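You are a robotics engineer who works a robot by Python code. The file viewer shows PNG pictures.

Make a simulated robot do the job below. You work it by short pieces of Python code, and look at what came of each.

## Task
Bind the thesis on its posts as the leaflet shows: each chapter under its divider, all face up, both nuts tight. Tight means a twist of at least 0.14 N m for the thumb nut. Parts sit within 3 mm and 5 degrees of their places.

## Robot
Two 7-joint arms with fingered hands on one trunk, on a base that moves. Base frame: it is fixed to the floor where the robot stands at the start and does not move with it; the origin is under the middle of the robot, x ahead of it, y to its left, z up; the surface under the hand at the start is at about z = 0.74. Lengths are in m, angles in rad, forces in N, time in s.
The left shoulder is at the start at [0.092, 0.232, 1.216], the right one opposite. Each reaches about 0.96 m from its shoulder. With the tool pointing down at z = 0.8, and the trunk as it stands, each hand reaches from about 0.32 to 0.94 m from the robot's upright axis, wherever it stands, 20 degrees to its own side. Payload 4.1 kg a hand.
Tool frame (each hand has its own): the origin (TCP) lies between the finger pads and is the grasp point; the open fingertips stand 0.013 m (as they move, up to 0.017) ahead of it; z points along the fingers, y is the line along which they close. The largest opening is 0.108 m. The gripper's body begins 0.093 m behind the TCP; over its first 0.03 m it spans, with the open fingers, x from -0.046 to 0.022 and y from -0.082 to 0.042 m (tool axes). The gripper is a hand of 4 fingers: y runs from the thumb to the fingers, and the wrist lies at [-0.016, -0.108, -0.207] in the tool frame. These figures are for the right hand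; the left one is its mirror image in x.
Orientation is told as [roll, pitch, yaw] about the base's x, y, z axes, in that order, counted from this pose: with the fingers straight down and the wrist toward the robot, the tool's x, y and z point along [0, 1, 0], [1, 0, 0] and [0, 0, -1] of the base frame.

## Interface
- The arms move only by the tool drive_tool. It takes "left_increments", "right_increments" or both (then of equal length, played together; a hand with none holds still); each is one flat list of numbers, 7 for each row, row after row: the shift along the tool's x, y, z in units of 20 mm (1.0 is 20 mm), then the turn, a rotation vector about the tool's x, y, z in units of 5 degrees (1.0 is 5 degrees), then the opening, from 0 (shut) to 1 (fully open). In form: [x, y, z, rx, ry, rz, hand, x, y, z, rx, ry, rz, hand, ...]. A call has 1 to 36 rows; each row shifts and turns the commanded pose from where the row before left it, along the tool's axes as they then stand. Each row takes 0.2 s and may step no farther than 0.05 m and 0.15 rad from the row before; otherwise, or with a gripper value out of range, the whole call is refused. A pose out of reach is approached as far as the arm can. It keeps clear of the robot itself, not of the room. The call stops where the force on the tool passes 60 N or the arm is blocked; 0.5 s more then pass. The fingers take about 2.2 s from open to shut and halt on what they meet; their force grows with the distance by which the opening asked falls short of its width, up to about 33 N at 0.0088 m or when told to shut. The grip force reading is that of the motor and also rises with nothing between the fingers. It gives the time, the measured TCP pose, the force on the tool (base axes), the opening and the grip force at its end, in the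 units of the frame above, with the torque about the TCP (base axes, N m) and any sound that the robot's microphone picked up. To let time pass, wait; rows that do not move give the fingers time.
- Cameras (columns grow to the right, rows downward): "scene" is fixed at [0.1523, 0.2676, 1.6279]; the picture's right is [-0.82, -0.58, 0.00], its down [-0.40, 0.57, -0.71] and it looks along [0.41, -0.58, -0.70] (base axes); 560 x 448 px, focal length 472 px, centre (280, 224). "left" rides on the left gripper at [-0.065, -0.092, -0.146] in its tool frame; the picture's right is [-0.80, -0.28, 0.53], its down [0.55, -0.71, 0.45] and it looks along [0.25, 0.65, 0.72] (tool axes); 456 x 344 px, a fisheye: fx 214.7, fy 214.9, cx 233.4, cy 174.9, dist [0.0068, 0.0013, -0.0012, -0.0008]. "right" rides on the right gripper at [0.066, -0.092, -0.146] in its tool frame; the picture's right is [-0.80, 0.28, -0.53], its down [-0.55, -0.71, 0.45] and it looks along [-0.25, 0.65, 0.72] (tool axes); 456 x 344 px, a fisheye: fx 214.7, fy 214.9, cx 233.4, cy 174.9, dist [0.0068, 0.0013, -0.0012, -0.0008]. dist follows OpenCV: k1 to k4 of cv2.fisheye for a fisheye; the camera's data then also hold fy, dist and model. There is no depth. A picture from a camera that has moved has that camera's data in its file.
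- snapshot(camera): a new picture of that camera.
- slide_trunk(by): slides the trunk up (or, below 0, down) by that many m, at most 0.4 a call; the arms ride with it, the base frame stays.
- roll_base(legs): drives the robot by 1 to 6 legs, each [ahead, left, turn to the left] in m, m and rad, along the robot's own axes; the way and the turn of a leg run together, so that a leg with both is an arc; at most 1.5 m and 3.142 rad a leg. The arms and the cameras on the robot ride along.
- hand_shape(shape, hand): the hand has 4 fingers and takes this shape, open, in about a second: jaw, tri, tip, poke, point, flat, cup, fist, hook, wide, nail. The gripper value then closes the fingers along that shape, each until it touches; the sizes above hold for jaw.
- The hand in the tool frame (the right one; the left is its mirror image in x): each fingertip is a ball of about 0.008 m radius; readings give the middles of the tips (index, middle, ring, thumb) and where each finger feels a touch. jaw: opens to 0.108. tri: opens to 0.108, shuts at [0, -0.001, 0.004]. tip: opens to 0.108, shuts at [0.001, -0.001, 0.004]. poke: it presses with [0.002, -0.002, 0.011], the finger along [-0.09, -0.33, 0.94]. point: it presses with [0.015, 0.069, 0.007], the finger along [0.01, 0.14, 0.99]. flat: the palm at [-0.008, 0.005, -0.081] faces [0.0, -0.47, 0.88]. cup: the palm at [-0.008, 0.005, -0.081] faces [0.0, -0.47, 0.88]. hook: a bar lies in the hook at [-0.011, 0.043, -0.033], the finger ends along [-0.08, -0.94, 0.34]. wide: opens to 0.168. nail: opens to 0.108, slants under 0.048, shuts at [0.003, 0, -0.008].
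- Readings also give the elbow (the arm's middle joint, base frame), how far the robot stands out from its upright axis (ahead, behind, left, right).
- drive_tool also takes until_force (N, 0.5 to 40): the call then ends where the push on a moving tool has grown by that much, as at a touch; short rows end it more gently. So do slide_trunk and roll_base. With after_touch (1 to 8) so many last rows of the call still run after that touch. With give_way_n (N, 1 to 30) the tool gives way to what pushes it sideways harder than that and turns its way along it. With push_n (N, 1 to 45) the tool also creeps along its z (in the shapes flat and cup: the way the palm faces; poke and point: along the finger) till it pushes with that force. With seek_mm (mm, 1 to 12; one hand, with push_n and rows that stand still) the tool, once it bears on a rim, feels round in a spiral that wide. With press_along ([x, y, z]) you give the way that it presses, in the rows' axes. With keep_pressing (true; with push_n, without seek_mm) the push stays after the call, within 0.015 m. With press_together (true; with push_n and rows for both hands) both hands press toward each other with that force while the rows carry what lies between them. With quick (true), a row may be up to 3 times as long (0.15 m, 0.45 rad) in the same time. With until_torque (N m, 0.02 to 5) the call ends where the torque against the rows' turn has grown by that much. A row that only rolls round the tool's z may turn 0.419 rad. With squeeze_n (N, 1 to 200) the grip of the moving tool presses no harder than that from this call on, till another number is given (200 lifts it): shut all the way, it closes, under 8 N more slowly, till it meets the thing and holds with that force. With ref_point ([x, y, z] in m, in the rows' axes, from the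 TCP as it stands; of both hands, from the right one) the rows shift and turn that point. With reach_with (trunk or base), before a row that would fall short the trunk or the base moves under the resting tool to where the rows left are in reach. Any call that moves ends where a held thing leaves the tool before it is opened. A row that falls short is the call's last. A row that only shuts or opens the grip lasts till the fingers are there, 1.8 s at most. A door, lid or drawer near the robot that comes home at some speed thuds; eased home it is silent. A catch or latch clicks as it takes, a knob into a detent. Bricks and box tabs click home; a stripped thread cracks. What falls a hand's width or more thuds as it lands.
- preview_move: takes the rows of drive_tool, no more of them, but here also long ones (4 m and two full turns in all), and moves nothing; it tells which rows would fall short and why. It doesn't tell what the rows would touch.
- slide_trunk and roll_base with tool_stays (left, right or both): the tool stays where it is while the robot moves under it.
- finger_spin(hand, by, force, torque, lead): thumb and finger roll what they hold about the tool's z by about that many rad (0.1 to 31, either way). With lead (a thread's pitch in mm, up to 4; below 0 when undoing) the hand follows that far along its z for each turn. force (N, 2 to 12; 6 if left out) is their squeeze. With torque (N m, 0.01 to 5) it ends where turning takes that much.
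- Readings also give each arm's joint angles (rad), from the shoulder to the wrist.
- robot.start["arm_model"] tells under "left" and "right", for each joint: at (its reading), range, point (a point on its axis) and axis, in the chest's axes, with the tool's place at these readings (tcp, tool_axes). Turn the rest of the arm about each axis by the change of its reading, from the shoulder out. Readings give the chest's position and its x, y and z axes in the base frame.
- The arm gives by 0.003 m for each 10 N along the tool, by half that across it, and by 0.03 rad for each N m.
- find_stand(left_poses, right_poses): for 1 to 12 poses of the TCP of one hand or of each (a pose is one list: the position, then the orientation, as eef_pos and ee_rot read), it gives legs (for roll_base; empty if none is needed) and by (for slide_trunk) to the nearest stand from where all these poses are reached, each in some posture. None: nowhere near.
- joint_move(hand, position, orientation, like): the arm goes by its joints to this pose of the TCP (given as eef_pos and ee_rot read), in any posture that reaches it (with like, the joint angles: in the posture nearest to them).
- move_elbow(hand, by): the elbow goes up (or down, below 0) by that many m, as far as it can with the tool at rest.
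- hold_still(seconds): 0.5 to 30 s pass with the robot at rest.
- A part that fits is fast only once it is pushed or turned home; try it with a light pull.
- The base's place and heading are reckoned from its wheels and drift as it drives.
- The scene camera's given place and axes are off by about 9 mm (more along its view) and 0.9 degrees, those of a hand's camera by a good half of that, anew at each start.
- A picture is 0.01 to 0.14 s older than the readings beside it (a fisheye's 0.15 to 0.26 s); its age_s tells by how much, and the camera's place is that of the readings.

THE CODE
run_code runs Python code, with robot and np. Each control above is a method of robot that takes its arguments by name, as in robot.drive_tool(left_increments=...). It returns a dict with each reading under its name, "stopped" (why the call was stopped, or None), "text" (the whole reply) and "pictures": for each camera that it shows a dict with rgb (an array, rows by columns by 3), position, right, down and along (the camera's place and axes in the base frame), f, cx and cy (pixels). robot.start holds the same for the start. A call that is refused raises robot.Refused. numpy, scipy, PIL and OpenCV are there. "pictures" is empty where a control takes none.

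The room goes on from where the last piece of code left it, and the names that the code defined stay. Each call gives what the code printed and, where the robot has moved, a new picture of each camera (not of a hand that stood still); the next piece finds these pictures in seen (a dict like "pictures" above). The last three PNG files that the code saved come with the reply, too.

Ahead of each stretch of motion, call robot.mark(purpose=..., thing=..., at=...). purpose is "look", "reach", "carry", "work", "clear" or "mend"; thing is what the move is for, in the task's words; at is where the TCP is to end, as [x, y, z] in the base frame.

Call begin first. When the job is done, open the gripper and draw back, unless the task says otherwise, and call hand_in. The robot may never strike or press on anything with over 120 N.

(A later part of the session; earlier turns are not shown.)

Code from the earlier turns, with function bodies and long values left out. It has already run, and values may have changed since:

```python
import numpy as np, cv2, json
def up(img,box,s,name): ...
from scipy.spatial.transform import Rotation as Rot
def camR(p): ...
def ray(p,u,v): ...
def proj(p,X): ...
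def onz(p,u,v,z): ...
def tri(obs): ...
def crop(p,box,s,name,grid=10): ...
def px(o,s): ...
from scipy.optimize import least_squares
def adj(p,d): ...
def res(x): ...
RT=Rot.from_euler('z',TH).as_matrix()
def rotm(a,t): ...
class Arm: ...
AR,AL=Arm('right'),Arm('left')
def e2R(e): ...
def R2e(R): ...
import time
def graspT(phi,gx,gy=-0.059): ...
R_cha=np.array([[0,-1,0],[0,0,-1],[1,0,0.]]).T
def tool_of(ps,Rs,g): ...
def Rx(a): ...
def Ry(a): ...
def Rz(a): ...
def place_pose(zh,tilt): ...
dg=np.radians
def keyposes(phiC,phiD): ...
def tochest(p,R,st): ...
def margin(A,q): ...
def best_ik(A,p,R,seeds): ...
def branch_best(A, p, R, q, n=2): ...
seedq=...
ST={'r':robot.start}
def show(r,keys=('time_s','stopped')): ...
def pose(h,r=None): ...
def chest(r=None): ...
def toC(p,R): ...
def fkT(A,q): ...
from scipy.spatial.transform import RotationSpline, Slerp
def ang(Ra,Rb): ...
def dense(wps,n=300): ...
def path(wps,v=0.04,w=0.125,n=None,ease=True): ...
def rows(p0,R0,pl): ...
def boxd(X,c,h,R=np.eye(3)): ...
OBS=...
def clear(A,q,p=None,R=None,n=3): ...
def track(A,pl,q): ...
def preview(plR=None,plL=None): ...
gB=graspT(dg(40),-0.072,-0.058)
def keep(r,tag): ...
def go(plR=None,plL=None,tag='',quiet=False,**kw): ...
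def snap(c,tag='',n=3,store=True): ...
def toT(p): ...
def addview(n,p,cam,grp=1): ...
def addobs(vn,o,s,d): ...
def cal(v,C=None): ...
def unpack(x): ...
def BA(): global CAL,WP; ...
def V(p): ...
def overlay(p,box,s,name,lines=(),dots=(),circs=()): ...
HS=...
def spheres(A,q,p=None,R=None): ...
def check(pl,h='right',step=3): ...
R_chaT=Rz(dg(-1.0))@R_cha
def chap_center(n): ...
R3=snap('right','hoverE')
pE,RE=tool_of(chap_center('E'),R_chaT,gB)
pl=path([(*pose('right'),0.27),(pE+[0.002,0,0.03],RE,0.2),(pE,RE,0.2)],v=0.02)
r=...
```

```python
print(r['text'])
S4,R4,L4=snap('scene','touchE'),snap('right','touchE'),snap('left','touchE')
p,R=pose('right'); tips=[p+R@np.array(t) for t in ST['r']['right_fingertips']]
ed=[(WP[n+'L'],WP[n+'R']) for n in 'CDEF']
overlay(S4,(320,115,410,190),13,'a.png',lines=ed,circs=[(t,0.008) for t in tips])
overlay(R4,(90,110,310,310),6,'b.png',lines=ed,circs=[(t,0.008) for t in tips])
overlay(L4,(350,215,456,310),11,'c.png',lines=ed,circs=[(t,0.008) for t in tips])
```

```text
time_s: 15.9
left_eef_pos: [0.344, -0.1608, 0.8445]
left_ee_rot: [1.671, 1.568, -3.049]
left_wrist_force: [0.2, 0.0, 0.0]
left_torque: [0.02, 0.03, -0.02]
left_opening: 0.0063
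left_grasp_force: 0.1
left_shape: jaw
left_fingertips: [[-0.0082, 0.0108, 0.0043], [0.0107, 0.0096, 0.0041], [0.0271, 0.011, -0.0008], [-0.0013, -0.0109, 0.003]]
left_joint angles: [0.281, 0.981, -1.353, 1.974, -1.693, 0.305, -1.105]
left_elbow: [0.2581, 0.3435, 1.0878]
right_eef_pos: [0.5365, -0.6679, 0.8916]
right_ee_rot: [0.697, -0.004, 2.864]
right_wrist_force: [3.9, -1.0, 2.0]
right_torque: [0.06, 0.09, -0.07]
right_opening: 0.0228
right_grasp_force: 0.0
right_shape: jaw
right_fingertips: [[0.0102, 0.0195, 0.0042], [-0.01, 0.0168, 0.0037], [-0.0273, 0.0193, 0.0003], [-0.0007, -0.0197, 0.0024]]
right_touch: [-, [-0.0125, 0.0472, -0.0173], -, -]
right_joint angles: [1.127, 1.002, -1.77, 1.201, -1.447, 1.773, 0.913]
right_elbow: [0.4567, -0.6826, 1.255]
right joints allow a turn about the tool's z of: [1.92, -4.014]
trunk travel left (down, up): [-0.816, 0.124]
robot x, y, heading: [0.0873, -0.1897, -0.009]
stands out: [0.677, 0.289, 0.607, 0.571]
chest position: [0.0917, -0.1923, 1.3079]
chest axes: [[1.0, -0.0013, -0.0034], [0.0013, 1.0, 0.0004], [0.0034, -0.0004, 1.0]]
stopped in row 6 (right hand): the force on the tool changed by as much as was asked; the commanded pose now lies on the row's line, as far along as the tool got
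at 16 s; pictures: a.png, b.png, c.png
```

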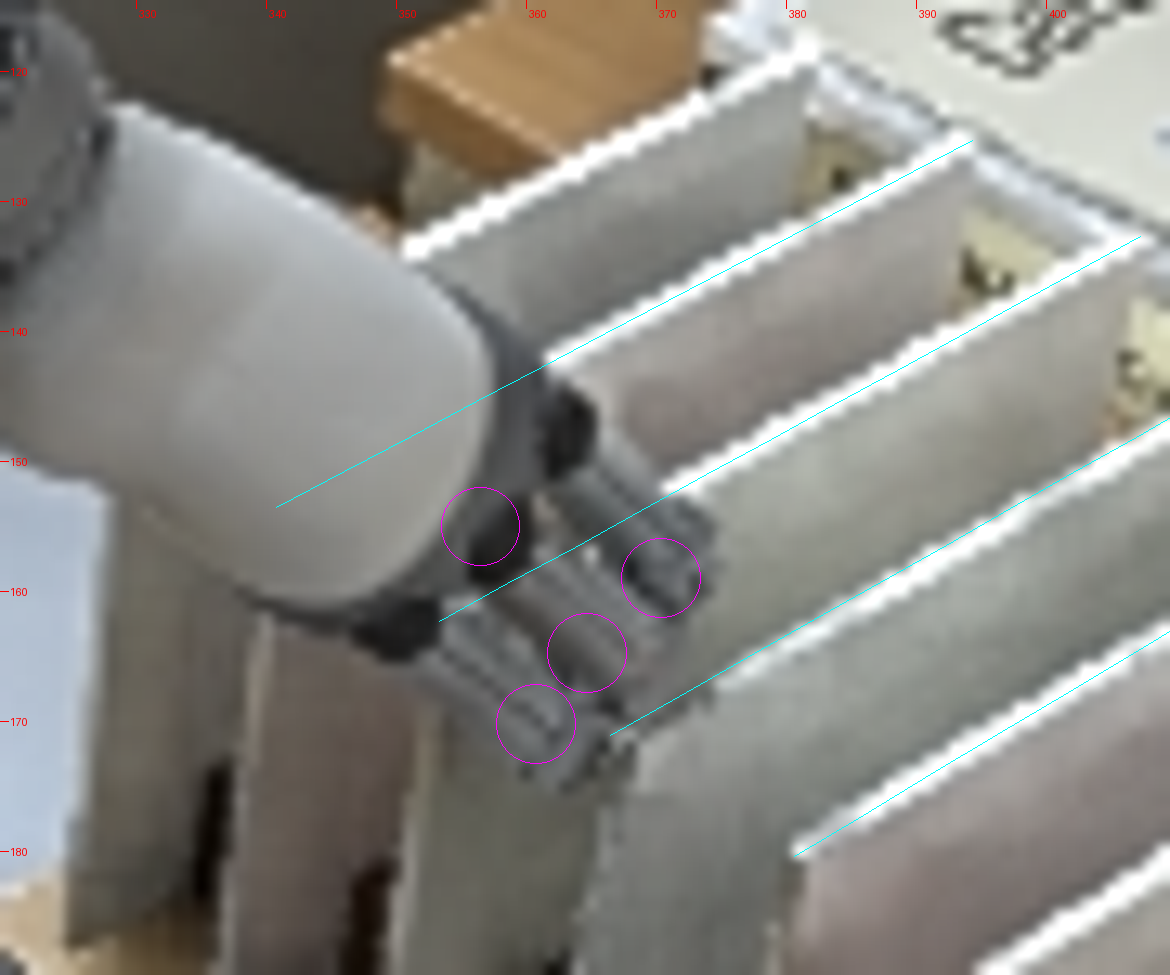

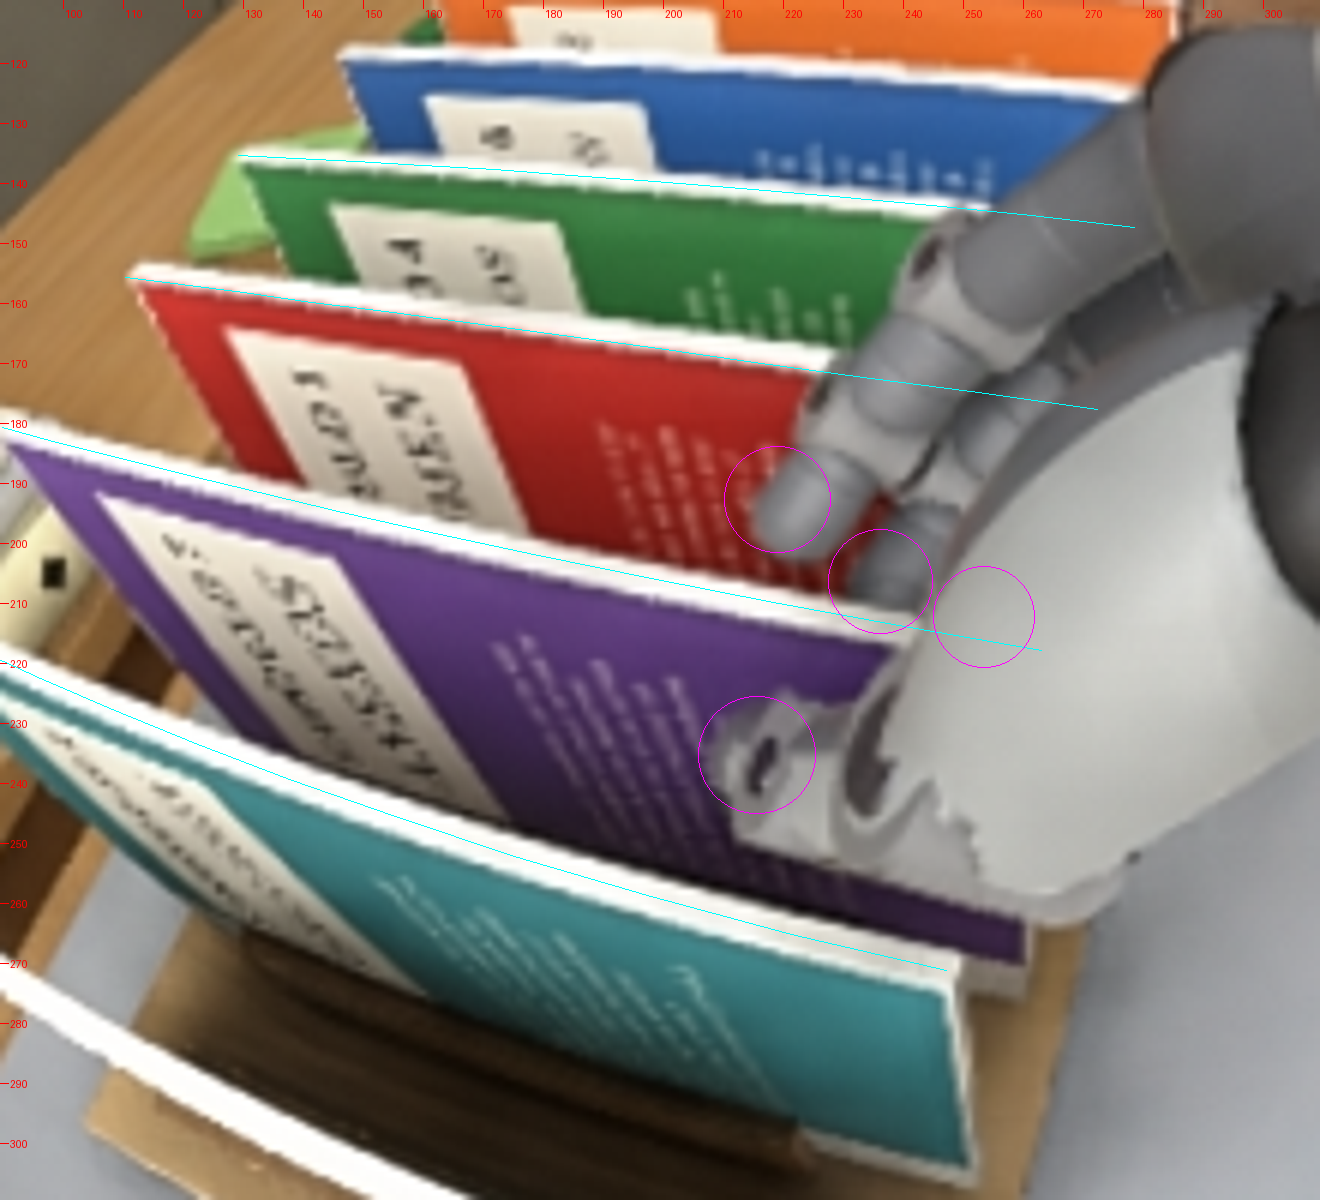

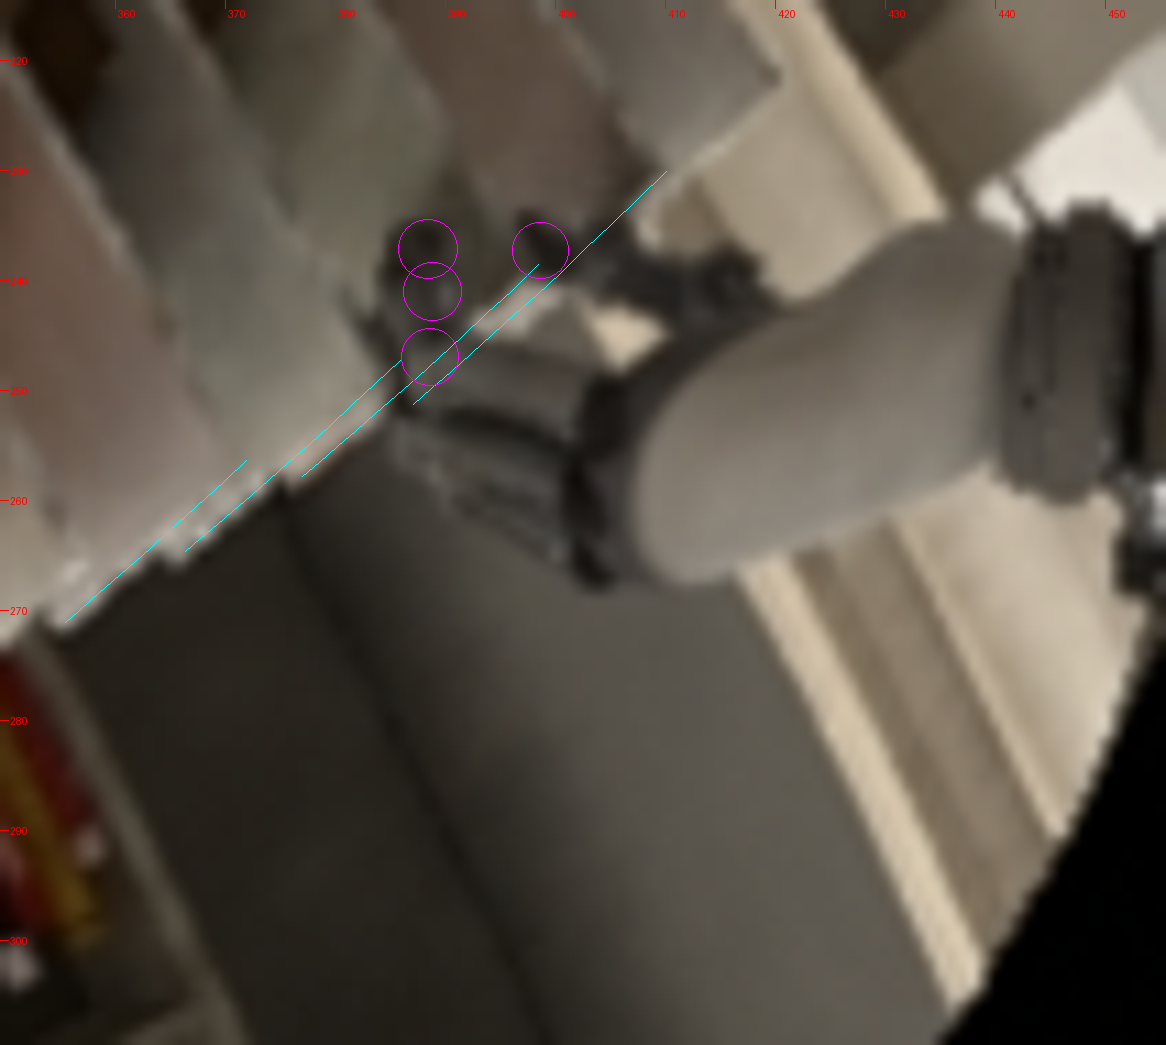

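```python
HS.update({'pipI':([0.009,0.037,-0.026],0.010),'pipM':([-0.011,0.037,-0.026],0.010),'pipR':([-0.030,0.037,-0.030],0.010)})
POST=np.array([0.5438,-0.1853,0.8155])
def place_pose(zh,tilt):
    Rs=Rx(-tilt); return np.array([POST[0],POST[1],zh])-Rs@np.array([0,0.062,0]),Rs
def selfmotion(A,p,R,q,n=8,st=0.25):
    q,e=A.ik(*toC(p,R),q,null=0.2); out=[q]
    for sgn in(1,-1):
        qq=q.copy(); prev=None
        for k in range(n):
            t,Rc,Ps,As=A.fk(qq); J=np.r_[np.cross(As,t-Ps).T,As.T]; nv=np.linalg.svd(J)[2][-1]
            nv=nv*sgn*np.sign(nv[2]) if prev is None else nv*np.sign(nv@prev); prev=nv
            qq,e=A.ik(*toC(p,R),qq+st*nv,it=8)
            if e>2e-3: break
            out=out+[qq.copy()] if sgn>0 else [qq.copy()]+out
    return out
for phi in(20,30,40):
    g=graspT(dg(phi),-0.072,-0.062); p,R=tool_of(*place_pose(0.79,dg(10)),g)
    print('phi',phi,p)
    for q in selfmotion(AR,p,R,seedq['place'],n=12)[::3]: print('  ',np.round(q,2),fkT(AR,q)[2][3],[c for c in clear(AR,q,p,R,20) if c[2]=='crack'][:2],clear(AR,q,p,R,1))
```

```text
phi 20 [ 0.4718 -0.3074  0.8115]
   [-0.05  1.28 -1.01  2.13 -2.86  0.23  0.31] [ 0.3539 -0.7238  1.1745] [(0.024, 'cam', 'crack'), (0.027, 'ring', 'crack')] [(0.015, 'pipR', 'board')]
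   [-0.05  1.28 -1.01  2.13 -2.86  0.23  0.31] [ 0.3539 -0.7238  1.1745] [(0.024, 'cam', 'crack'), (0.027, 'ring', 'crack')] [(0.015, 'pipR', 'board')]
   [-0.11  1.27 -0.95  2.1  -2.69  0.2   0.11] [ 0.3412 -0.725   1.1695] [(0.024, 'cam', 'crack'), (0.025, 'fore3', 'crack')] [(0.015, 'pipR', 'board')]
   [-0.24  1.21 -0.82  2.01 -2.23  0.17 -0.44] [ 0.3049 -0.7255  1.1547] [(0.003, 'fore3', 'crack'), (0.024, 'cam', 'crack')] [(0.003, 'fore3', 'crack')]
   [-0.43  1.07 -0.6   1.97 -1.87  0.28 -0.95] [ 0.239  -0.715   1.1269] [(0.007, 'fore3', 'crack'), (0.024, 'cam', 'crack')] [(0.007, 'fore3', 'crack')]
   [-0.63  0.73 -0.22  1.96 -1.85  0.65 -1.25] [ 0.1315 -0.6522  1.0698] [(0.022, 'fore3', 'crack'), (0.024, 'cam', 'crack')] [(0.015, 'pipR', 'board')]
   [-0.68  0.3   0.12  1.96 -1.98  1.08 -1.48] [ 0.0633 -0.5284  1.0111] [(0.024, 'cam', 'crack'), (0.027, 'ring', 'crack')] [(0.015, 'pipR', 'board')]
   [-0.6  -0.11  0.47  1.99 -2.16  1.48 -1.73] [ 0.0663 -0.3837  0.9739] [(0.024, 'cam', 'crack'), (0.027, 'ring', 'crack')] [(0.015, 'pipR', 'board')]
   [-0.41 -0.4   0.84  2.03 -2.37  1.77 -1.99] [ 0.1184 -0.2754  0.9649] [(0.024, 'cam', 'crack'), (0.027, 'ring', 'crack')] [(0.015, 'pipR', 'board')]
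phi 30 [ 0.4718 -0.3074  0.8115]
   [-0.35  1.13 -0.69  2.16 -2.86  0.33  0.21] [ 0.2679 -0.7208  1.1378] [(0.024, 'cam', 'crack'), (0.038, 'fore3', 'crack')] [(0.014, 'pipR', 'board')]
   [-0.35  1.13 -0.69  2.16 -2.86  0.33  0.21] [ 0.2679 -0.7208  1.1378] [(0.024, 'cam', 'crack'), (0.038, 'fore3', 'crack')] [(0.014, 'pipR', 'board')]
   [-0.37  1.12 -0.67  2.15 -2.82  0.33  0.16] [ 0.263  -0.7201  1.1361] [(0.024, 'cam', 'crack'), (0.036, 'fore3', 'crack')] [(0.014, 'pipR', 'board')]
   [-0.51  1.   -0.5   2.06 -2.4   0.31 -0.4 ] [ 0.2076 -0.7058  1.1155] [(0.024, 'cam', 'crack'), (0.027, 'fore3', 'crack')] [(0.014, 'pipR', 'board')]
   [-0.65  0.77 -0.3   2.01 -2.07  0.45 -0.93] [ 0.1295 -0.662   1.0824] [(0.024, 'cam', 'crack'), (0.043, 'fore3', 'crack')] [(0.014, 'pipR', 'board')]
   [-0.75  0.37  0.01  2.   -2.01  0.81 -1.32] [ 0.0469 -0.5499  1.0339] [(0.024, 'cam', 'crack'), (0.051, 'ring', 'crack')] [(0.014, 'pipR', 'board')]
   [-0.72 -0.06  0.33  2.01 -2.12  1.21 -1.61] [ 0.0302 -0.3996  0.9968] [(0.024, 'cam', 'crack'), (0.051, 'ring', 'crack')] [(0.014, 'pipR', 'board')]
   [-0.56 -0.4   0.69  2.04 -2.27  1.53 -1.87] [ 0.0759 -0.2774  0.9839] [(0.024, 'cam', 'crack'), (0.051, 'ring', 'crack')] [(0.014, 'pipR', 'board')]
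   [-0.57 -0.4   0.69  2.04 -2.27  1.53 -1.87] [ 0.0751 -0.2787  0.984 ] [(0.024, 'cam', 'crack'), (0.051, 'ring', 'crack')] [(0.014, 'pipR', 'board')]
phi 40 [ 0.4718 -0.3074  0.8115]
   [-0.57  0.91 -0.45  2.17 -2.86  0.41  0.07] [ 0.1747 -0.6903  1.1008] [(0.032, 'cam', 'crack'), (0.055, 'fore3', 'crack')] [(0.013, 'pipR', 'board')]
   [-0.57  0.91 -0.45  2.17 -2.86  0.41  0.07] [ 0.1747 -0.6903  1.1008] [(0.032, 'cam', 'crack'), (0.055, 'fore3', 'crack')] [(0.013, 'pipR', 'board')]
   [-0.57  0.91 -0.45  2.17 -2.86  0.41  0.07] [ 0.1747 -0.6903  1.1008] [(0.032, 'cam', 'crack'), (0.055, 'fore3', 'crack')] [(0.013, 'pipR', 'board')]
   [-0.67  0.75 -0.31  2.09 -2.5   0.4  -0.44] [ 0.119  -0.6572  1.0822] [(0.032, 'cam', 'crack'), (0.058, 'fore3', 'crack')] [(0.013, 'pipR', 'board')]
   [-0.77  0.48 -0.13  2.04 -2.18  0.53 -0.99] [ 0.0497 -0.5828  1.0548] [(0.032, 'cam', 'crack'), (0.076, 'palm', 'crack')] [(0.013, 'pipR', 'board')]
   [-0.81  0.07  0.14  2.03 -2.1   0.86 -1.42] [ 0.0035 -0.4444  1.0236] [(0.032, 'cam', 'crack'), (0.076, 'palm', 'crack')] [(0.013, 'pipR', 'board')]
   [-0.73 -0.35  0.48  2.04 -2.19  1.23 -1.74] [ 0.0309 -0.2944  1.0068] [(0.032, 'cam', 'crack'), (0.076, 'palm', 'crack')] [(0.013, 'pipR', 'board')]
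   [-0.7  -0.4   0.54  2.05 -2.2   1.28 -1.78] [ 0.0394 -0.2772  1.0061] [(0.032, 'cam', 'crack'), (0.076, 'palm', 'crack')] [(0.013, 'pipR', 'board')]
   [-0.7  -0.4   0.54  2.05 -2.2   1.28 -1.78] [ 0.0394 -0.2772  1.0061] [(0.032, 'cam', 'crack'), (0.076, 'palm', 'crack')] [(0.013, 'pipR', 'board')]
at 16 s; pictures: none, as the robot has not moved
```

```python
gC=graspT(dg(30),-0.072,-0.0635)
def chap_center(n): return (WP[n+'L']+WP[n+'R'])/2-[0,0,0.074]
pE,RE=tool_of(chap_center('E'),R_chaT,gC); print(pE)
p,R=pose('right')
pl=path([(p,R,0.2),(pE+[0.0035,0,0.006],Slerp([0,1],Rot.from_matrix([R,RE]))(0.6).as_matrix(),0.14),(pE+[0.003,0,0],RE,0.13)],n=5)
r=go(pl,until_force=8); print(r.get('right_touch'))
if not r['stopped']:
    r=go([(pE+[0.0015,0,0],RE,0.07),(pE,RE,0.0),(pE,RE,0.0),(pE,RE,0.0)]); print(r.get('right_touch'),r['right_fingertips'])
```

```text
[ 0.6857 -0.5113  0.8839]
t 17.4 stopped None {}
right [ 0.6878 -0.5098  0.8841] err mm [-0.9  1.5  0.2] deg [-0.09 -0.34  0.25] F [0.1, 0.8, 0.3] T [0.01, 0.0, 0.0] open 0.0128 2.5 q [1.101, 1.077, -1.717, 1.25, -1.412, 1.688, 0.799]
[[0.0088, 0.0038, 0.0031], None, None, [0.0014, -0.002, 0.0]]
t 18.7 stopped None {}
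right [ 0.6862 -0.5117  0.8837] err mm [ 0.5 -0.4 -0.2] deg [0.1  0.29 0.36] F [1.5, 0.5, -0.3] T [-0.04, 0.11, 0.02] open 0.0054 32.4 q [1.098, 1.077, -1.717, 1.248, -1.408, 1.689, 0.791]
[[0.0062, 0.004, 0.0024], [-0.0096, 0.004, 0.0026], [-0.0273, 0.0032, -0.0005], [0.0019, -0.0012, 0.001]] [[0.0059, 0.0092, 0.003], [-0.0091, 0.0087, 0.0026], [-0.0281, 0.0091, -0.0016], [0.0018, -0.0062, 0.0008]]
at 19 s; pictures: scene, right
```

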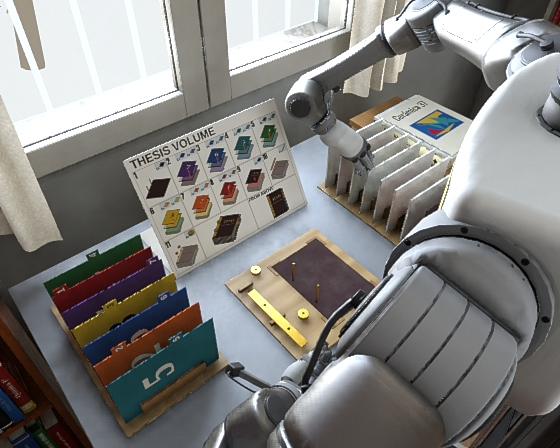

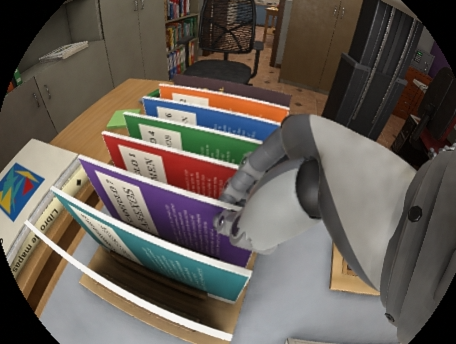

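```python
SH=np.array([[x,y,0] for x in np.linspace(-0.105,0.105,7) for y in np.linspace(-0.074,0.074,5)])
OBS['posts']=(np.array([POST[0],POST[1],0.785]),np.array([0.043,0.003,0.0305]),np.eye(3))
OBS['torso']=(np.array([0.15,-0.16,1.15]),np.array([0.16,0.17,0.45]),Rz(dg(14.6)))
def sheet_of(p,R,g): Rs=R@g[1].T; return p-Rs@g[0],Rs
def check2(pl,g,step=2,skip=()):
    for i,((q,e),(p,R,o)) in enumerate(zip(track(AR,pl,ST['r']['right_joint angles']),pl)):
        if i%step==0 or i==len(pl)-1:
            ps,Rs=sheet_of(p,R,g); X=ps+SH@Rs.T
            print(i,p.round(3),np.round(q,2),round(e,3),[c for c in clear(AR,q,p,R,6) if c[2]!='torso'][:1],'sheet',sorted((round(float(boxd(X,*OBS[o]).min()),3),o) for o in OBS if o not in skip)[:2])
def slerp(A,B,t): return Slerp([0,1],Rot.from_matrix([A,B]))(t).as_matrix()
def carry_chap(g,hover):
    p,R=pose('right'); ph,Rh=hover
    return [(p,R,0),(p+[0,0,0.06],R,0),(p+[0,0.02,0.165],R,0),
            (np.array([0.45*p[0]+0.55*ph[0],-0.385,1.045]),slerp(R,Rh,0.42),0),(ph+[0.01,-0.01,0.075],slerp(R,Rh,0.88),0),(ph,Rh,0)]
hov=tool_of(*place_pose(0.845,dg(8)),gC)
pl=path(carry_chap(gC,hov),v=0.035,w=0.11); print(len(pl)); check2(pl,gC); preview(pl)
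```

```text
26
0 [ 0.686 -0.512  0.897] [ 1.12  1.09 -1.72  1.25 -1.4   1.71  0.78] 0.0 [(0.001, 'pipR', 'crack')] sheet [(-0.064, 'crack'), (0.016, 'table')]
2 [ 0.686 -0.511  0.958] [ 1.2   1.18 -1.71  1.36 -1.37  1.78  0.81] 0.0 [(0.062, 'pipR', 'crack')] sheet [(-0.071, 'crack'), (0.077, 'table')]
4 [ 0.686 -0.502  1.024] [ 1.3   1.24 -1.7   1.45 -1.32  1.88  0.85] 0.0 [(0.127, 'fore3', 'wall')] sheet [(-0.011, 'crack'), (0.143, 'table')]
6 [ 0.669 -0.466  1.048] [ 1.36  1.28 -1.67  1.63 -1.31  1.83  0.93] 0.0 [(0.157, 'fore3', 'wall')] sheet [(0.004, 'crack'), (0.158, 'leaf')]
8 [ 0.639 -0.44   1.048] [ 1.37  1.36 -1.64  1.88 -1.37  1.7   0.97] 0.0 [(0.16, 'pipM', 'crack')] sheet [(-0.01, 'crack'), (0.144, 'table')]
10 [ 0.61  -0.417  1.047] [ 1.36  1.42 -1.6   2.1  -1.47  1.57  1.01] 0.0 [(0.159, 'pipI', 'crack')] sheet [(-0.017, 'crack'), (0.137, 'table')]
12 [ 0.581 -0.395  1.046] [ 1.34  1.48 -1.57  2.3  -1.59  1.44  1.05] 0.0 [(0.156, 'pipI', 'crack')] sheet [(-0.004, 'crack'), (0.134, 'leaf')]
14 [ 0.555 -0.375  1.042] [ 1.3   1.53 -1.53  2.48 -1.75  1.32  1.09] 0.0 [(0.151, 'pipI', 'crack')] sheet [(0.035, 'crack'), (0.113, 'leaf')]
16 [ 0.532 -0.358  1.027] [ 0.16  1.29 -0.26  2.51 -1.88  1.68  0.8 ] 0.037 [(0.138, 'pipI', 'crack')] sheet [(0.067, 'crack'), (0.115, 'leaf')]
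18 [ 0.512 -0.343  1.003] [-0.24  1.26 -0.05  2.51 -2.01  1.39  0.47] 0.053 [(0.122, 'pipI', 'crack')] sheet [(0.076, 'crack'), (0.121, 'leaf')]
20 [ 0.494 -0.33   0.971] [-0.57  0.95  0.07  2.51 -2.2   1.19 -0.02] 0.033 [(0.102, 'knI', 'crack')] sheet [(0.091, 'crack'), (0.097, 'posts')]
22 [ 0.481 -0.318  0.933] [-0.72  0.5   0.17  2.46 -2.25  1.17 -0.62] 0.0 [(0.078, 'knI', 'crack')] sheet [(0.072, 'posts'), (0.103, 'torso')]
24 [ 0.473 -0.311  0.876] [-0.77  0.54  0.    2.19 -2.05  0.8  -1.01] 0.0 [(0.058, 'palm', 'crack')] sheet [(0.036, 'posts'), (0.093, 'torso')]
25 [ 0.472 -0.31   0.862] [-0.76  0.56 -0.04  2.13 -1.98  0.73 -1.12] 0.0 [(0.057, 'palm', 'crack')] sheet [(0.029, 'posts'), (0.09, 'board')]
right hand would fall short: row 16, 17, 18, 19, 20, 21, 22, 23, 24, 25, 26 (row 16: joint 4 at its end (1 is at the shoulder); short by 0.011 m and 0.07 rad; another posture of the arm reaches the last pose; with reach_with the robot looks for a place from which the rows are in reach)
right fingertips at the last pose, as now bent (base frame): [[0.385, -0.42, 0.853], [0.374, -0.41, 0.852], [0.358, -0.399, 0.851], [0.381, -0.417, 0.868]]
at 19 s; pictures: scene
```

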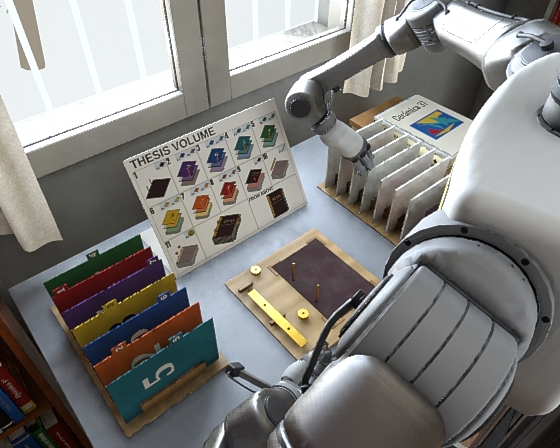

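```python
for q4 in(2.2,2.3,2.4,2.51):
    ds=[]
    for q5 in(-1.2,-1.6,-2,-2.4):
        q=np.array([0.5,1.2,-1,q4,q5,1.2,0]); Ps=fkT(AR,q)[2]; ds.append(np.linalg.norm(Ps[5]-Ps[1]).round(3))
    print(q4,ds,Ps[1])
from scipy.optimize import minimize
HSc=np.array([v[0] for v in HS.values()]); HSr=np.array([v[1] for v in HS.values()])
def optpath(start,end,g,K=9,dmin=0.335,cs=0.025,ch=0.035,init=None,skip=(),dmax=0.66):
    (p0,R0_),(p1,R1_)=start,end
    sh=fkT(AR,ST['r']['right_joint angles'])[2][1]
    ts=np.linspace(0,1,K+2)[1:-1]; Rb=Rot.from_matrix([slerp(R0_,R1_,t) for t in ts])
    P0=np.array([p0*(1-t)+p1*t for t in ts]) if init is None else init(ts)
    loc=(SH-g[0])@g[1] if g is not None else np.array([[0,0.02,0.012],[0,-0.02,0.012],[-0.03,0.02,0.01]])
    obs=[o for o in OBS if o not in skip]
    def f(x):
        x=x.reshape(K,6); P=np.r_[[p0],x[:,:3],[p1]]; Rm=np.r_[[R0_],(Rot.from_rotvec(x[:,3:])*Rb).as_matrix(),[R1_]]
        Rr=Rot.from_matrix(Rm); dv=(Rr[1:]*Rr[:-1].inv()).as_rotvec()*0.25; dp=np.diff(P,axis=0)
        r=[dp.ravel(),dv.ravel(),2*np.diff(dp,axis=0).ravel(),2*np.diff(dv,axis=0).ravel()]
        X=P[1:-1,None]+np.einsum('kij,nj->kni',Rm[1:-1],loc); H=P[1:-1,None]+np.einsum('kij,nj->kni',Rm[1:-1],HSc)
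        for o in obs:
            r.append(8*np.maximum(cs-boxd(X,*OBS[o]).min(1),0))
            if o!='torso': r.append(8*np.maximum(ch-(boxd(H,*OBS[o])-HSr).min(1),0))
        d=np.linalg.norm(H[:,-1]-sh,axis=1); r.append(8*np.maximum(dmin-d,0)); r.append(8*np.maximum(d-dmax,0))
        return np.concatenate(r)
    s=least_squares(f,np.c_[P0,np.zeros((K,3))].ravel(),max_nfev=60); x=s.x.reshape(K,6)
    return [(x[i,:3],(Rot.from_rotvec(x[i,3:])*Rb[i]).as_matrix()) for i in range(K)]
p,R=pose('right'); top=(p+[0,0.025,0.17],R)
t0=time.time()
mid=optpath(top,hov,gC,init=lambda ts:np.array([top[0]*(1-t)+hov[0]*t+np.sin(np.pi*t)*np.array([0.04,0.06,0.03]) for t in ts]))
print(time.time()-t0)
pl=path([(p,R,0),(p+[0,0,0.06],R,0),(*top,0)]+[(*m,0) for m in mid]+[(*hov,0)],v=0.035,w=0.11); print(len(pl)); check2(pl,gC); preview(pl)
```

```text
2.2 [np.float64(0.327), np.float64(0.322), np.float64(0.329), np.float64(0.345)] [ 0.2701 -0.3717  1.3116]
2.3 [np.float64(0.295), np.float64(0.29), np.float64(0.297), np.float64(0.314)] [ 0.2701 -0.3717  1.3116]
2.4 [np.float64(0.263), np.float64(0.258), np.float64(0.265), np.float64(0.282)] [ 0.2701 -0.3717  1.3116]
2.51 [np.float64(0.227), np.float64(0.222), np.float64(0.229), np.float64(0.247)] [ 0.2701 -0.3717  1.3116]
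4.45105242729187
26
0 [ 0.686 -0.512  0.897] [ 1.12  1.09 -1.72  1.25 -1.4   1.71  0.78] 0.0 [(0.002, 'pipR', 'crack')] sheet [(-0.063, 'crack'), (0.017, 'table')]
2 [ 0.686 -0.511  0.959] [ 1.2   1.18 -1.71  1.37 -1.37  1.79  0.81] 0.0 [(0.063, 'pipR', 'crack')] sheet [(-0.072, 'crack'), (0.078, 'table')]
4 [ 0.686 -0.499  1.026] [ 1.31  1.24 -1.7   1.45 -1.32  1.88  0.86] 0.0 [(0.127, 'fore3', 'wall')] sheet [(-0.009, 'crack'), (0.145, 'table')]
6 [ 0.684 -0.464  1.068] [ 1.4   1.27 -1.67  1.59 -1.3   1.88  0.92] 0.0 [(0.144, 'fore3', 'wall')] sheet [(0.026, 'crack'), (0.153, 'leaf')]
8 [ 0.679 -0.429  1.078] [ 1.44  1.31 -1.63  1.76 -1.35  1.77  0.94] 0.0 [(0.181, 'fore3', 'wall')] sheet [(0.025, 'crack'), (0.143, 'leaf')]
10 [ 0.675 -0.395  1.081] [ 1.46  1.34 -1.59  1.91 -1.41  1.64  0.94] 0.0 [(0.197, 'pipI', 'crack')] sheet [(0.021, 'crack'), (0.113, 'leaf')]
12 [ 0.669 -0.369  1.056] [ 1.4   1.38 -1.56  2.02 -1.5   1.46  0.88] 0.0 [(0.176, 'pipI', 'crack')] sheet [(0.023, 'crack'), (0.063, 'leaf')]
14 [ 0.657 -0.354  1.016] [ 1.29  1.43 -1.54  2.12 -1.63  1.24  0.81] 0.0 [(0.14, 'pipI', 'crack')] sheet [(0.013, 'leaf'), (0.035, 'crack')]
16 [ 0.652 -0.342  0.965] [ 1.14  1.45 -1.55  2.14 -1.79  0.99  0.71] 0.0 [(0.107, 'pipI', 'crack')] sheet [(0.003, 'leaf'), (0.025, 'crack')]
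18 [ 0.637 -0.334  0.917] [ 0.97  1.45 -1.55  2.14 -1.99  0.74  0.63] 0.0 [(0.078, 'knI', 'crack')] sheet [(0.003, 'leaf'), (0.039, 'table')]
20 [ 0.596 -0.326  0.888] [ 0.76  1.45 -1.49  2.22 -2.36  0.57  0.72] 0.0 [(0.066, 'knI', 'crack')] sheet [(0.005, 'leaf'), (0.034, 'posts')]
22 [ 0.542 -0.318  0.873] [ 0.4   1.44 -1.28  2.34 -2.85  0.54  0.87] 0.0 [(0.053, 'palm', 'crack')] sheet [(0.017, 'posts'), (0.061, 'board')]
24 [ 0.485 -0.311  0.864] [-0.31  1.27 -0.67  2.3  -2.84  0.4   0.37] 0.0 [(0.052, 'palm', 'crack')] sheet [(0.025, 'posts'), (0.084, 'board')]
25 [ 0.472 -0.31   0.862] [-0.4   1.23 -0.62  2.28 -2.84  0.34  0.27] 0.0 [(0.057, 'palm', 'crack')] sheet [(0.029, 'posts'), (0.09, 'board')]
every row is in reach
right fingertips at the last pose, as now bent (base frame): [[0.385, -0.42, 0.853], [0.374, -0.41, 0.852], [0.358, -0.399, 0.851], [0.381, -0.417, 0.867]]
at 19 s; pictures: scene
```

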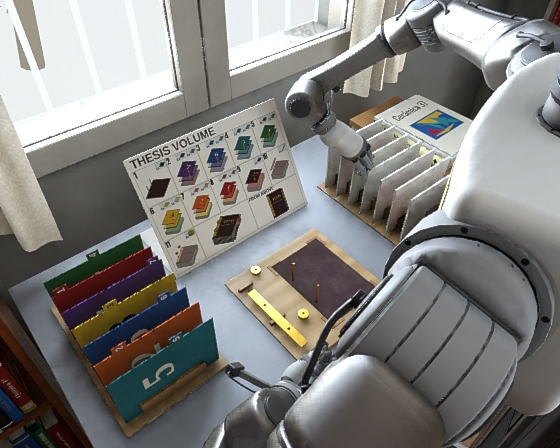

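```python
mid=optpath(top,hov,gC,K=8,dmin=0.27,cs=0.035,init=lambda ts:np.array([top[0]*(1-t)+hov[0]*t+np.sin(np.pi*t)*np.array([0.0,0.06,0.04]) for t in ts]))
pl=path([(p,R,0),(p+[0,0,0.06],R,0),(*top,0)]+[(*m,0) for m in mid]+[(*hov,0)],v=0.035,w=0.11); print(len(pl)); check2(pl,gC); preview(pl)
```

```text
26
0 [ 0.686 -0.512  0.897] [ 1.12  1.09 -1.72  1.25 -1.4   1.71  0.78] 0.0 [(0.002, 'pipR', 'crack')] sheet [(-0.063, 'crack'), (0.017, 'table')]
2 [ 0.686 -0.511  0.959] [ 1.2   1.18 -1.71  1.36 -1.37  1.79  0.81] 0.0 [(0.063, 'pipR', 'crack')] sheet [(-0.072, 'crack'), (0.078, 'table')]
4 [ 0.686 -0.498  1.025] [ 1.31  1.24 -1.7   1.45 -1.32  1.88  0.86] 0.0 [(0.127, 'fore3', 'wall')] sheet [(-0.01, 'crack'), (0.144, 'table')]
6 [ 0.683 -0.476  1.068] [ 1.4   1.29 -1.68  1.6  -1.33  1.89  0.91] 0.0 [(0.146, 'fore3', 'wall')] sheet [(0.03, 'crack'), (0.156, 'leaf')]
8 [ 0.677 -0.46   1.077] [ 1.44  1.35 -1.66  1.79 -1.42  1.79  0.92] 0.0 [(0.181, 'pipR', 'crack')] sheet [(0.035, 'crack'), (0.153, 'leaf')]
10 [ 0.67  -0.444  1.08 ] [ 1.45  1.42 -1.62  1.96 -1.51  1.68  0.91] 0.0 [(0.181, 'pipM', 'crack')] sheet [(0.035, 'crack'), (0.139, 'leaf')]
12 [ 0.661 -0.429  1.073] [ 1.43  1.49 -1.59  2.11 -1.61  1.53  0.88] 0.0 [(0.171, 'pipM', 'crack')] sheet [(0.035, 'crack'), (0.112, 'leaf')]
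14 [ 0.648 -0.415  1.054] [ 1.36  1.57 -1.57  2.25 -1.73  1.35  0.83] 0.0 [(0.149, 'pipI', 'crack')] sheet [(0.034, 'crack'), (0.075, 'leaf')]
16 [ 0.625 -0.403  1.02 ] [ 1.23  1.65 -1.57  2.35 -1.9   1.11  0.77] 0.0 [(0.112, 'pipI', 'crack')] sheet [(0.034, 'leaf'), (0.036, 'crack')]
18 [ 0.598 -0.387  0.98 ] [ 1.06  1.67 -1.59  2.41 -2.14  0.86  0.76] 0.0 [(0.076, 'pipI', 'crack')] sheet [(0.034, 'leaf'), (0.037, 'crack')]
20 [ 0.562 -0.365  0.941] [ 0.83  1.62 -1.55  2.48 -2.57  0.71  0.93] 0.0 [(0.058, 'knI', 'crack')] sheet [(0.049, 'crack'), (0.056, 'leaf')]
22 [ 0.52  -0.339  0.903] [ 0.1   1.5  -0.97  2.46 -2.85  0.63  0.79] 0.0 [(0.05, 'knI', 'crack')] sheet [(0.051, 'posts'), (0.092, 'leaf')]
24 [ 0.481 -0.315  0.87 ] [-0.36  1.27 -0.62  2.32 -2.84  0.4   0.35] 0.0 [(0.051, 'palm', 'crack')] sheet [(0.029, 'posts'), (0.09, 'board')]
25 [ 0.472 -0.31   0.862] [-0.4   1.23 -0.62  2.28 -2.84  0.34  0.27] 0.0 [(0.057, 'palm', 'crack')] sheet [(0.029, 'posts'), (0.09, 'board')]
every row is in reach
right fingertips at the last pose, as now bent (base frame): [[0.385, -0.42, 0.853], [0.374, -0.41, 0.852], [0.358, -0.399, 0.851], [0.381, -0.417, 0.868]]
at 19 s; pictures: scene
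```

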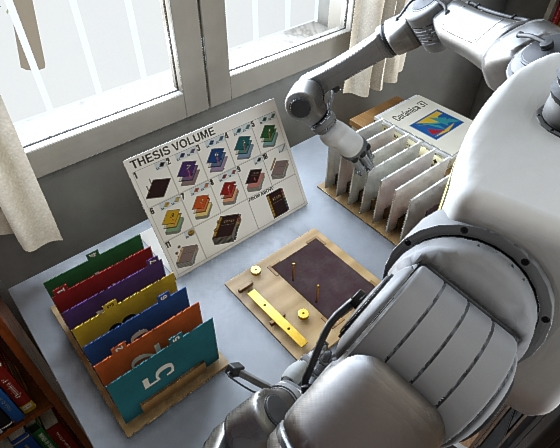

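```python
R5=snap('right','gripE')
robot.mark(purpose='carry',thing='chapter 7',at=list(RT@tool_of(*place_pose(0.79,dg(8)),gC)[0]))
p,R=pose('right')
r=go(path([(p,R,0),(p+[0,0,0.06],R,0),(*top,0)],v=0.035)); print(r.get('right_touch'),r['right_fingertips'])
R6=snap('right','liftE'); S6=snap('scene','liftE'); L6=snap('left','liftE')
def sheet_lines(ps,Rs,zoff=0.0026,hx=0.105,hy=0.074):
    C=[ps+Rs@np.array([a*hx,b*hy,zoff]) for a,b in((1,1),(1,-1),(-1,-1),(-1,1))]
    return [(C[i],C[(i+1)%4]) for i in range(4)],[ps+Rs@np.array([a*0.04,0.062,zoff]) for a in(1,-1)]
ln,ho=sheet_lines(*sheet_of(*pose('right'),gC))
overlay(R5,(60,130,300,320),5,'a.png'); overlay(R6,(60,130,300,320),5,'b.png',lines=ln,dots=ho)
ln,ho=sheet_lines(*sheet_of(*pose('right'),gC),zoff=-0.0026)
overlay(S6,(290,20,450,170),6,'c.png',lines=ln,dots=ho)
```

```text
t 20.6 stopped stopped in row 7 (right hand): the held thing left the tool; the commanded pose is now the measured one {'heard': 'thud'}
right [ 0.6851 -0.4936  1.0403] err mm [ -1.1  -6.9 -13.4] deg [ 0.11 -0.34  0.17] F [0.6, 0.1, 0.3] T [0.02, -0.01, 0.02] open 0.0 19.3 q [1.403, 1.251, -1.799, 1.501, -1.262, 1.847, 0.88]
None [[0.0082, 0.0082, 0.0058], [-0.0104, 0.0016, 0.0027], [-0.0274, 0.0063, 0.0004], [0.0024, -0.0022, 0.0015]]
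at 21 s; pictures: scene, right, left, a.png, b.png, c.png
```

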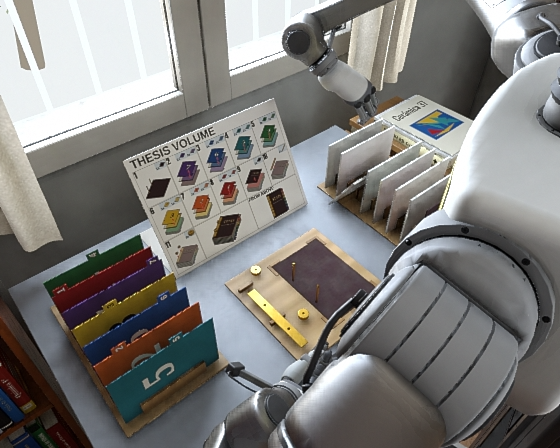

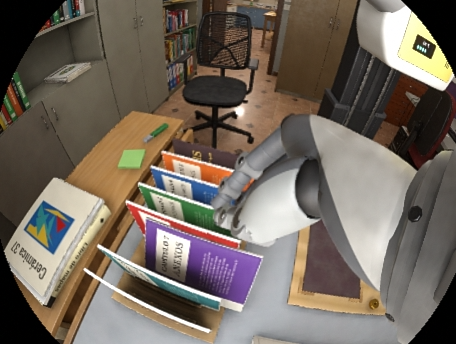

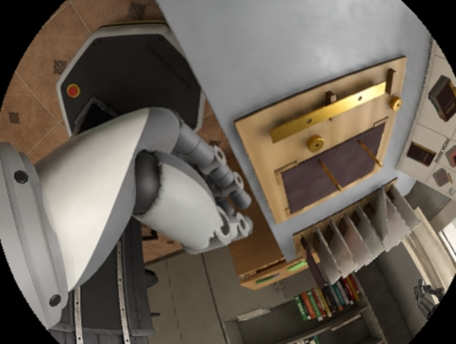

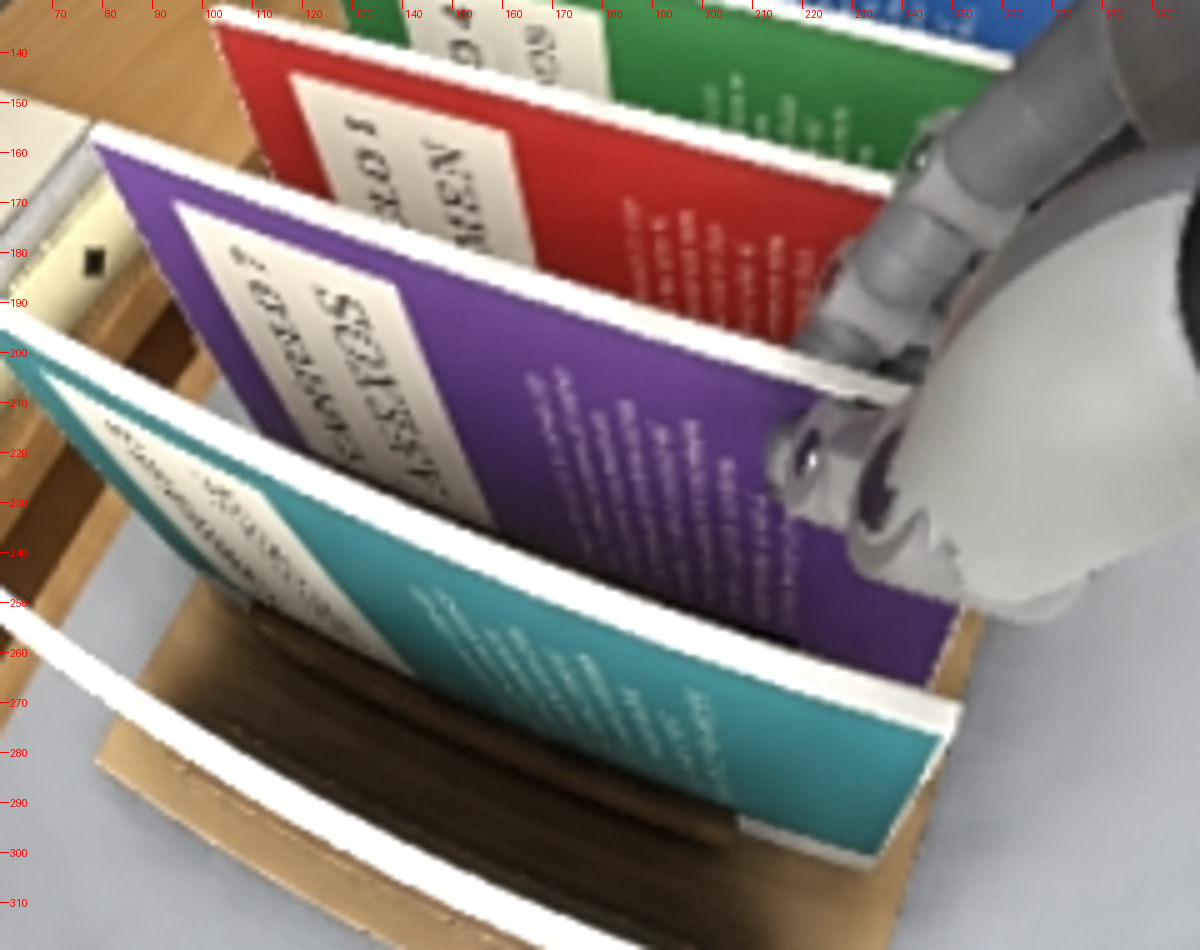

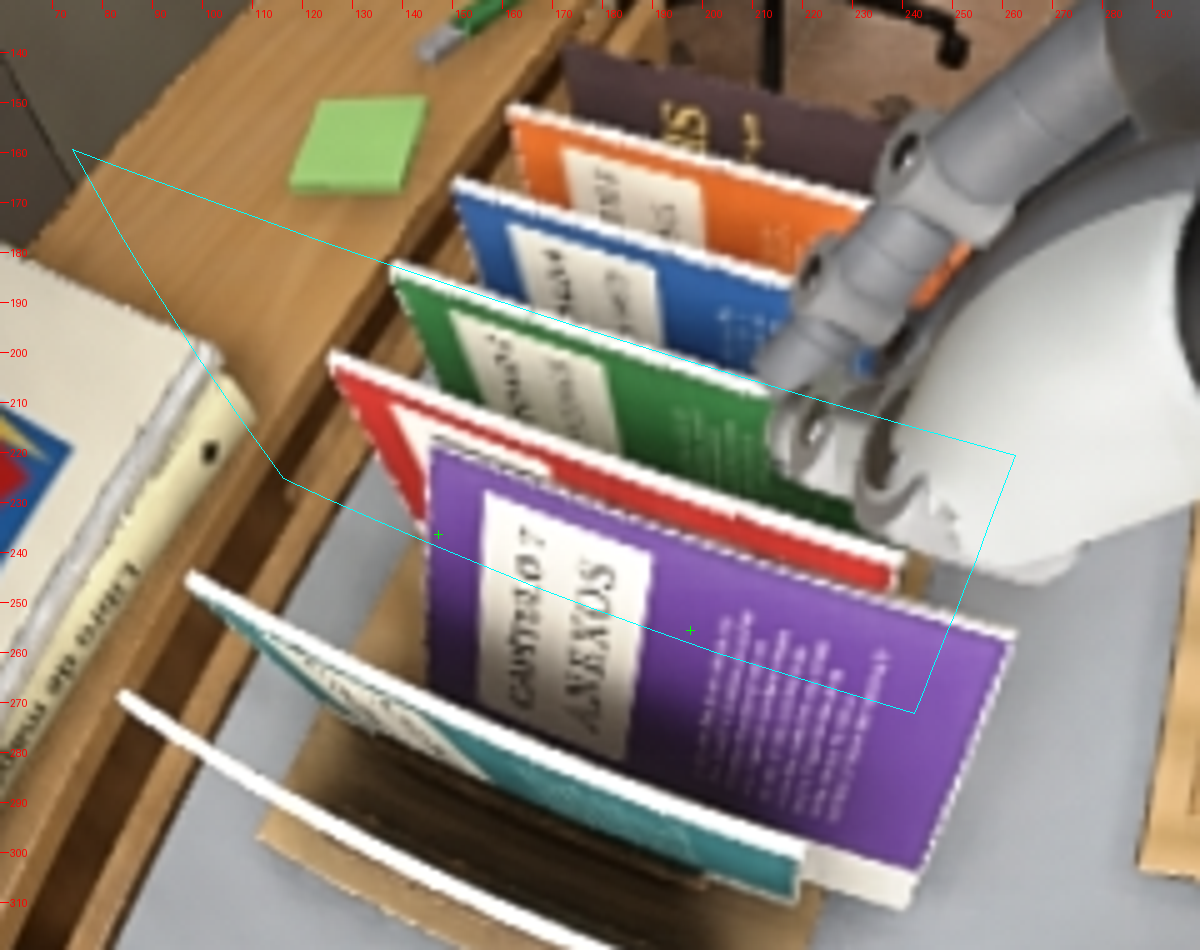

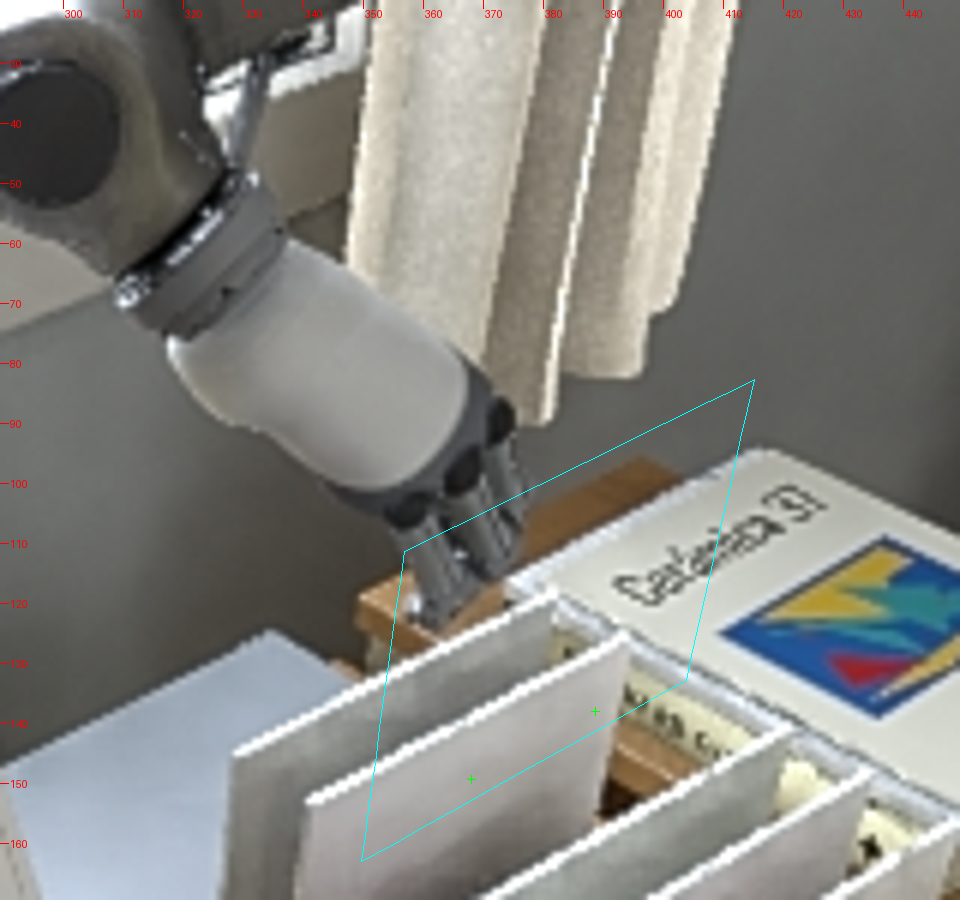

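```python
print(ST['r']['text'])
crop(R6,(90,185,275,325),7,'a.png'); crop(S6,(312,115,432,225),10,'b.png'); crop(L6,(335,170,435,280),10,'c.png')
```

```text
time_s: 20.6
left_eef_pos: [0.344, -0.1613, 0.8446]
left_ee_rot: [1.467, 1.567, 3.031]
left_wrist_force: [-0.7, 0.0, 0.5]
left_torque: [0.0, 0.0, 0.01]
left_opening: 0.0063
left_grasp_force: 0.0
left_shape: jaw
left_fingertips: [[-0.0082, 0.0108, 0.0043], [0.0107, 0.0096, 0.0041], [0.0271, 0.011, -0.0008], [-0.0013, -0.0109, 0.003]]
left_joint angles: [0.283, 0.981, -1.354, 1.976, -1.695, 0.305, -1.1]
left_elbow: [0.2592, 0.3461, 1.0864]
right_eef_pos: [0.5388, -0.6502, 1.0403]
right_ee_rot: [0.52, 0.001, 2.879]
right_wrist_force: [0.6, 0.1, 0.3]
right_torque: [0.02, -0.01, 0.02]
right_opening: 0.0
right_grasp_force: 19.3
right_shape: jaw
right_fingertips: [[0.0082, 0.0082, 0.0058], [-0.0104, 0.0016, 0.0027], [-0.0274, 0.0063, 0.0004], [0.0024, -0.0022, 0.0015]]
right_joint angles: [1.403, 1.251, -1.799, 1.501, -1.262, 1.847, 0.88]
right_elbow: [0.4202, -0.719, 1.3675]
right joints allow a turn about the tool's z of: [2.094, -4.014]
trunk travel left (down, up): [-0.815, 0.125]
robot x, y, heading: [0.0872, -0.1897, -0.009]
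stands out: [0.667, 0.289, 0.606, 0.611]
chest position: [0.0905, -0.1927, 1.3089]
chest axes: [[1.0, -0.0014, -0.0031], [0.0014, 1.0, 0.0011], [0.0031, -0.0011, 1.0]]
heard: thud
stopped in row 7 (right hand): the held thing left the tool; the commanded pose is now the measured one
at 21 s; pictures: a.png, b.png, c.png
```

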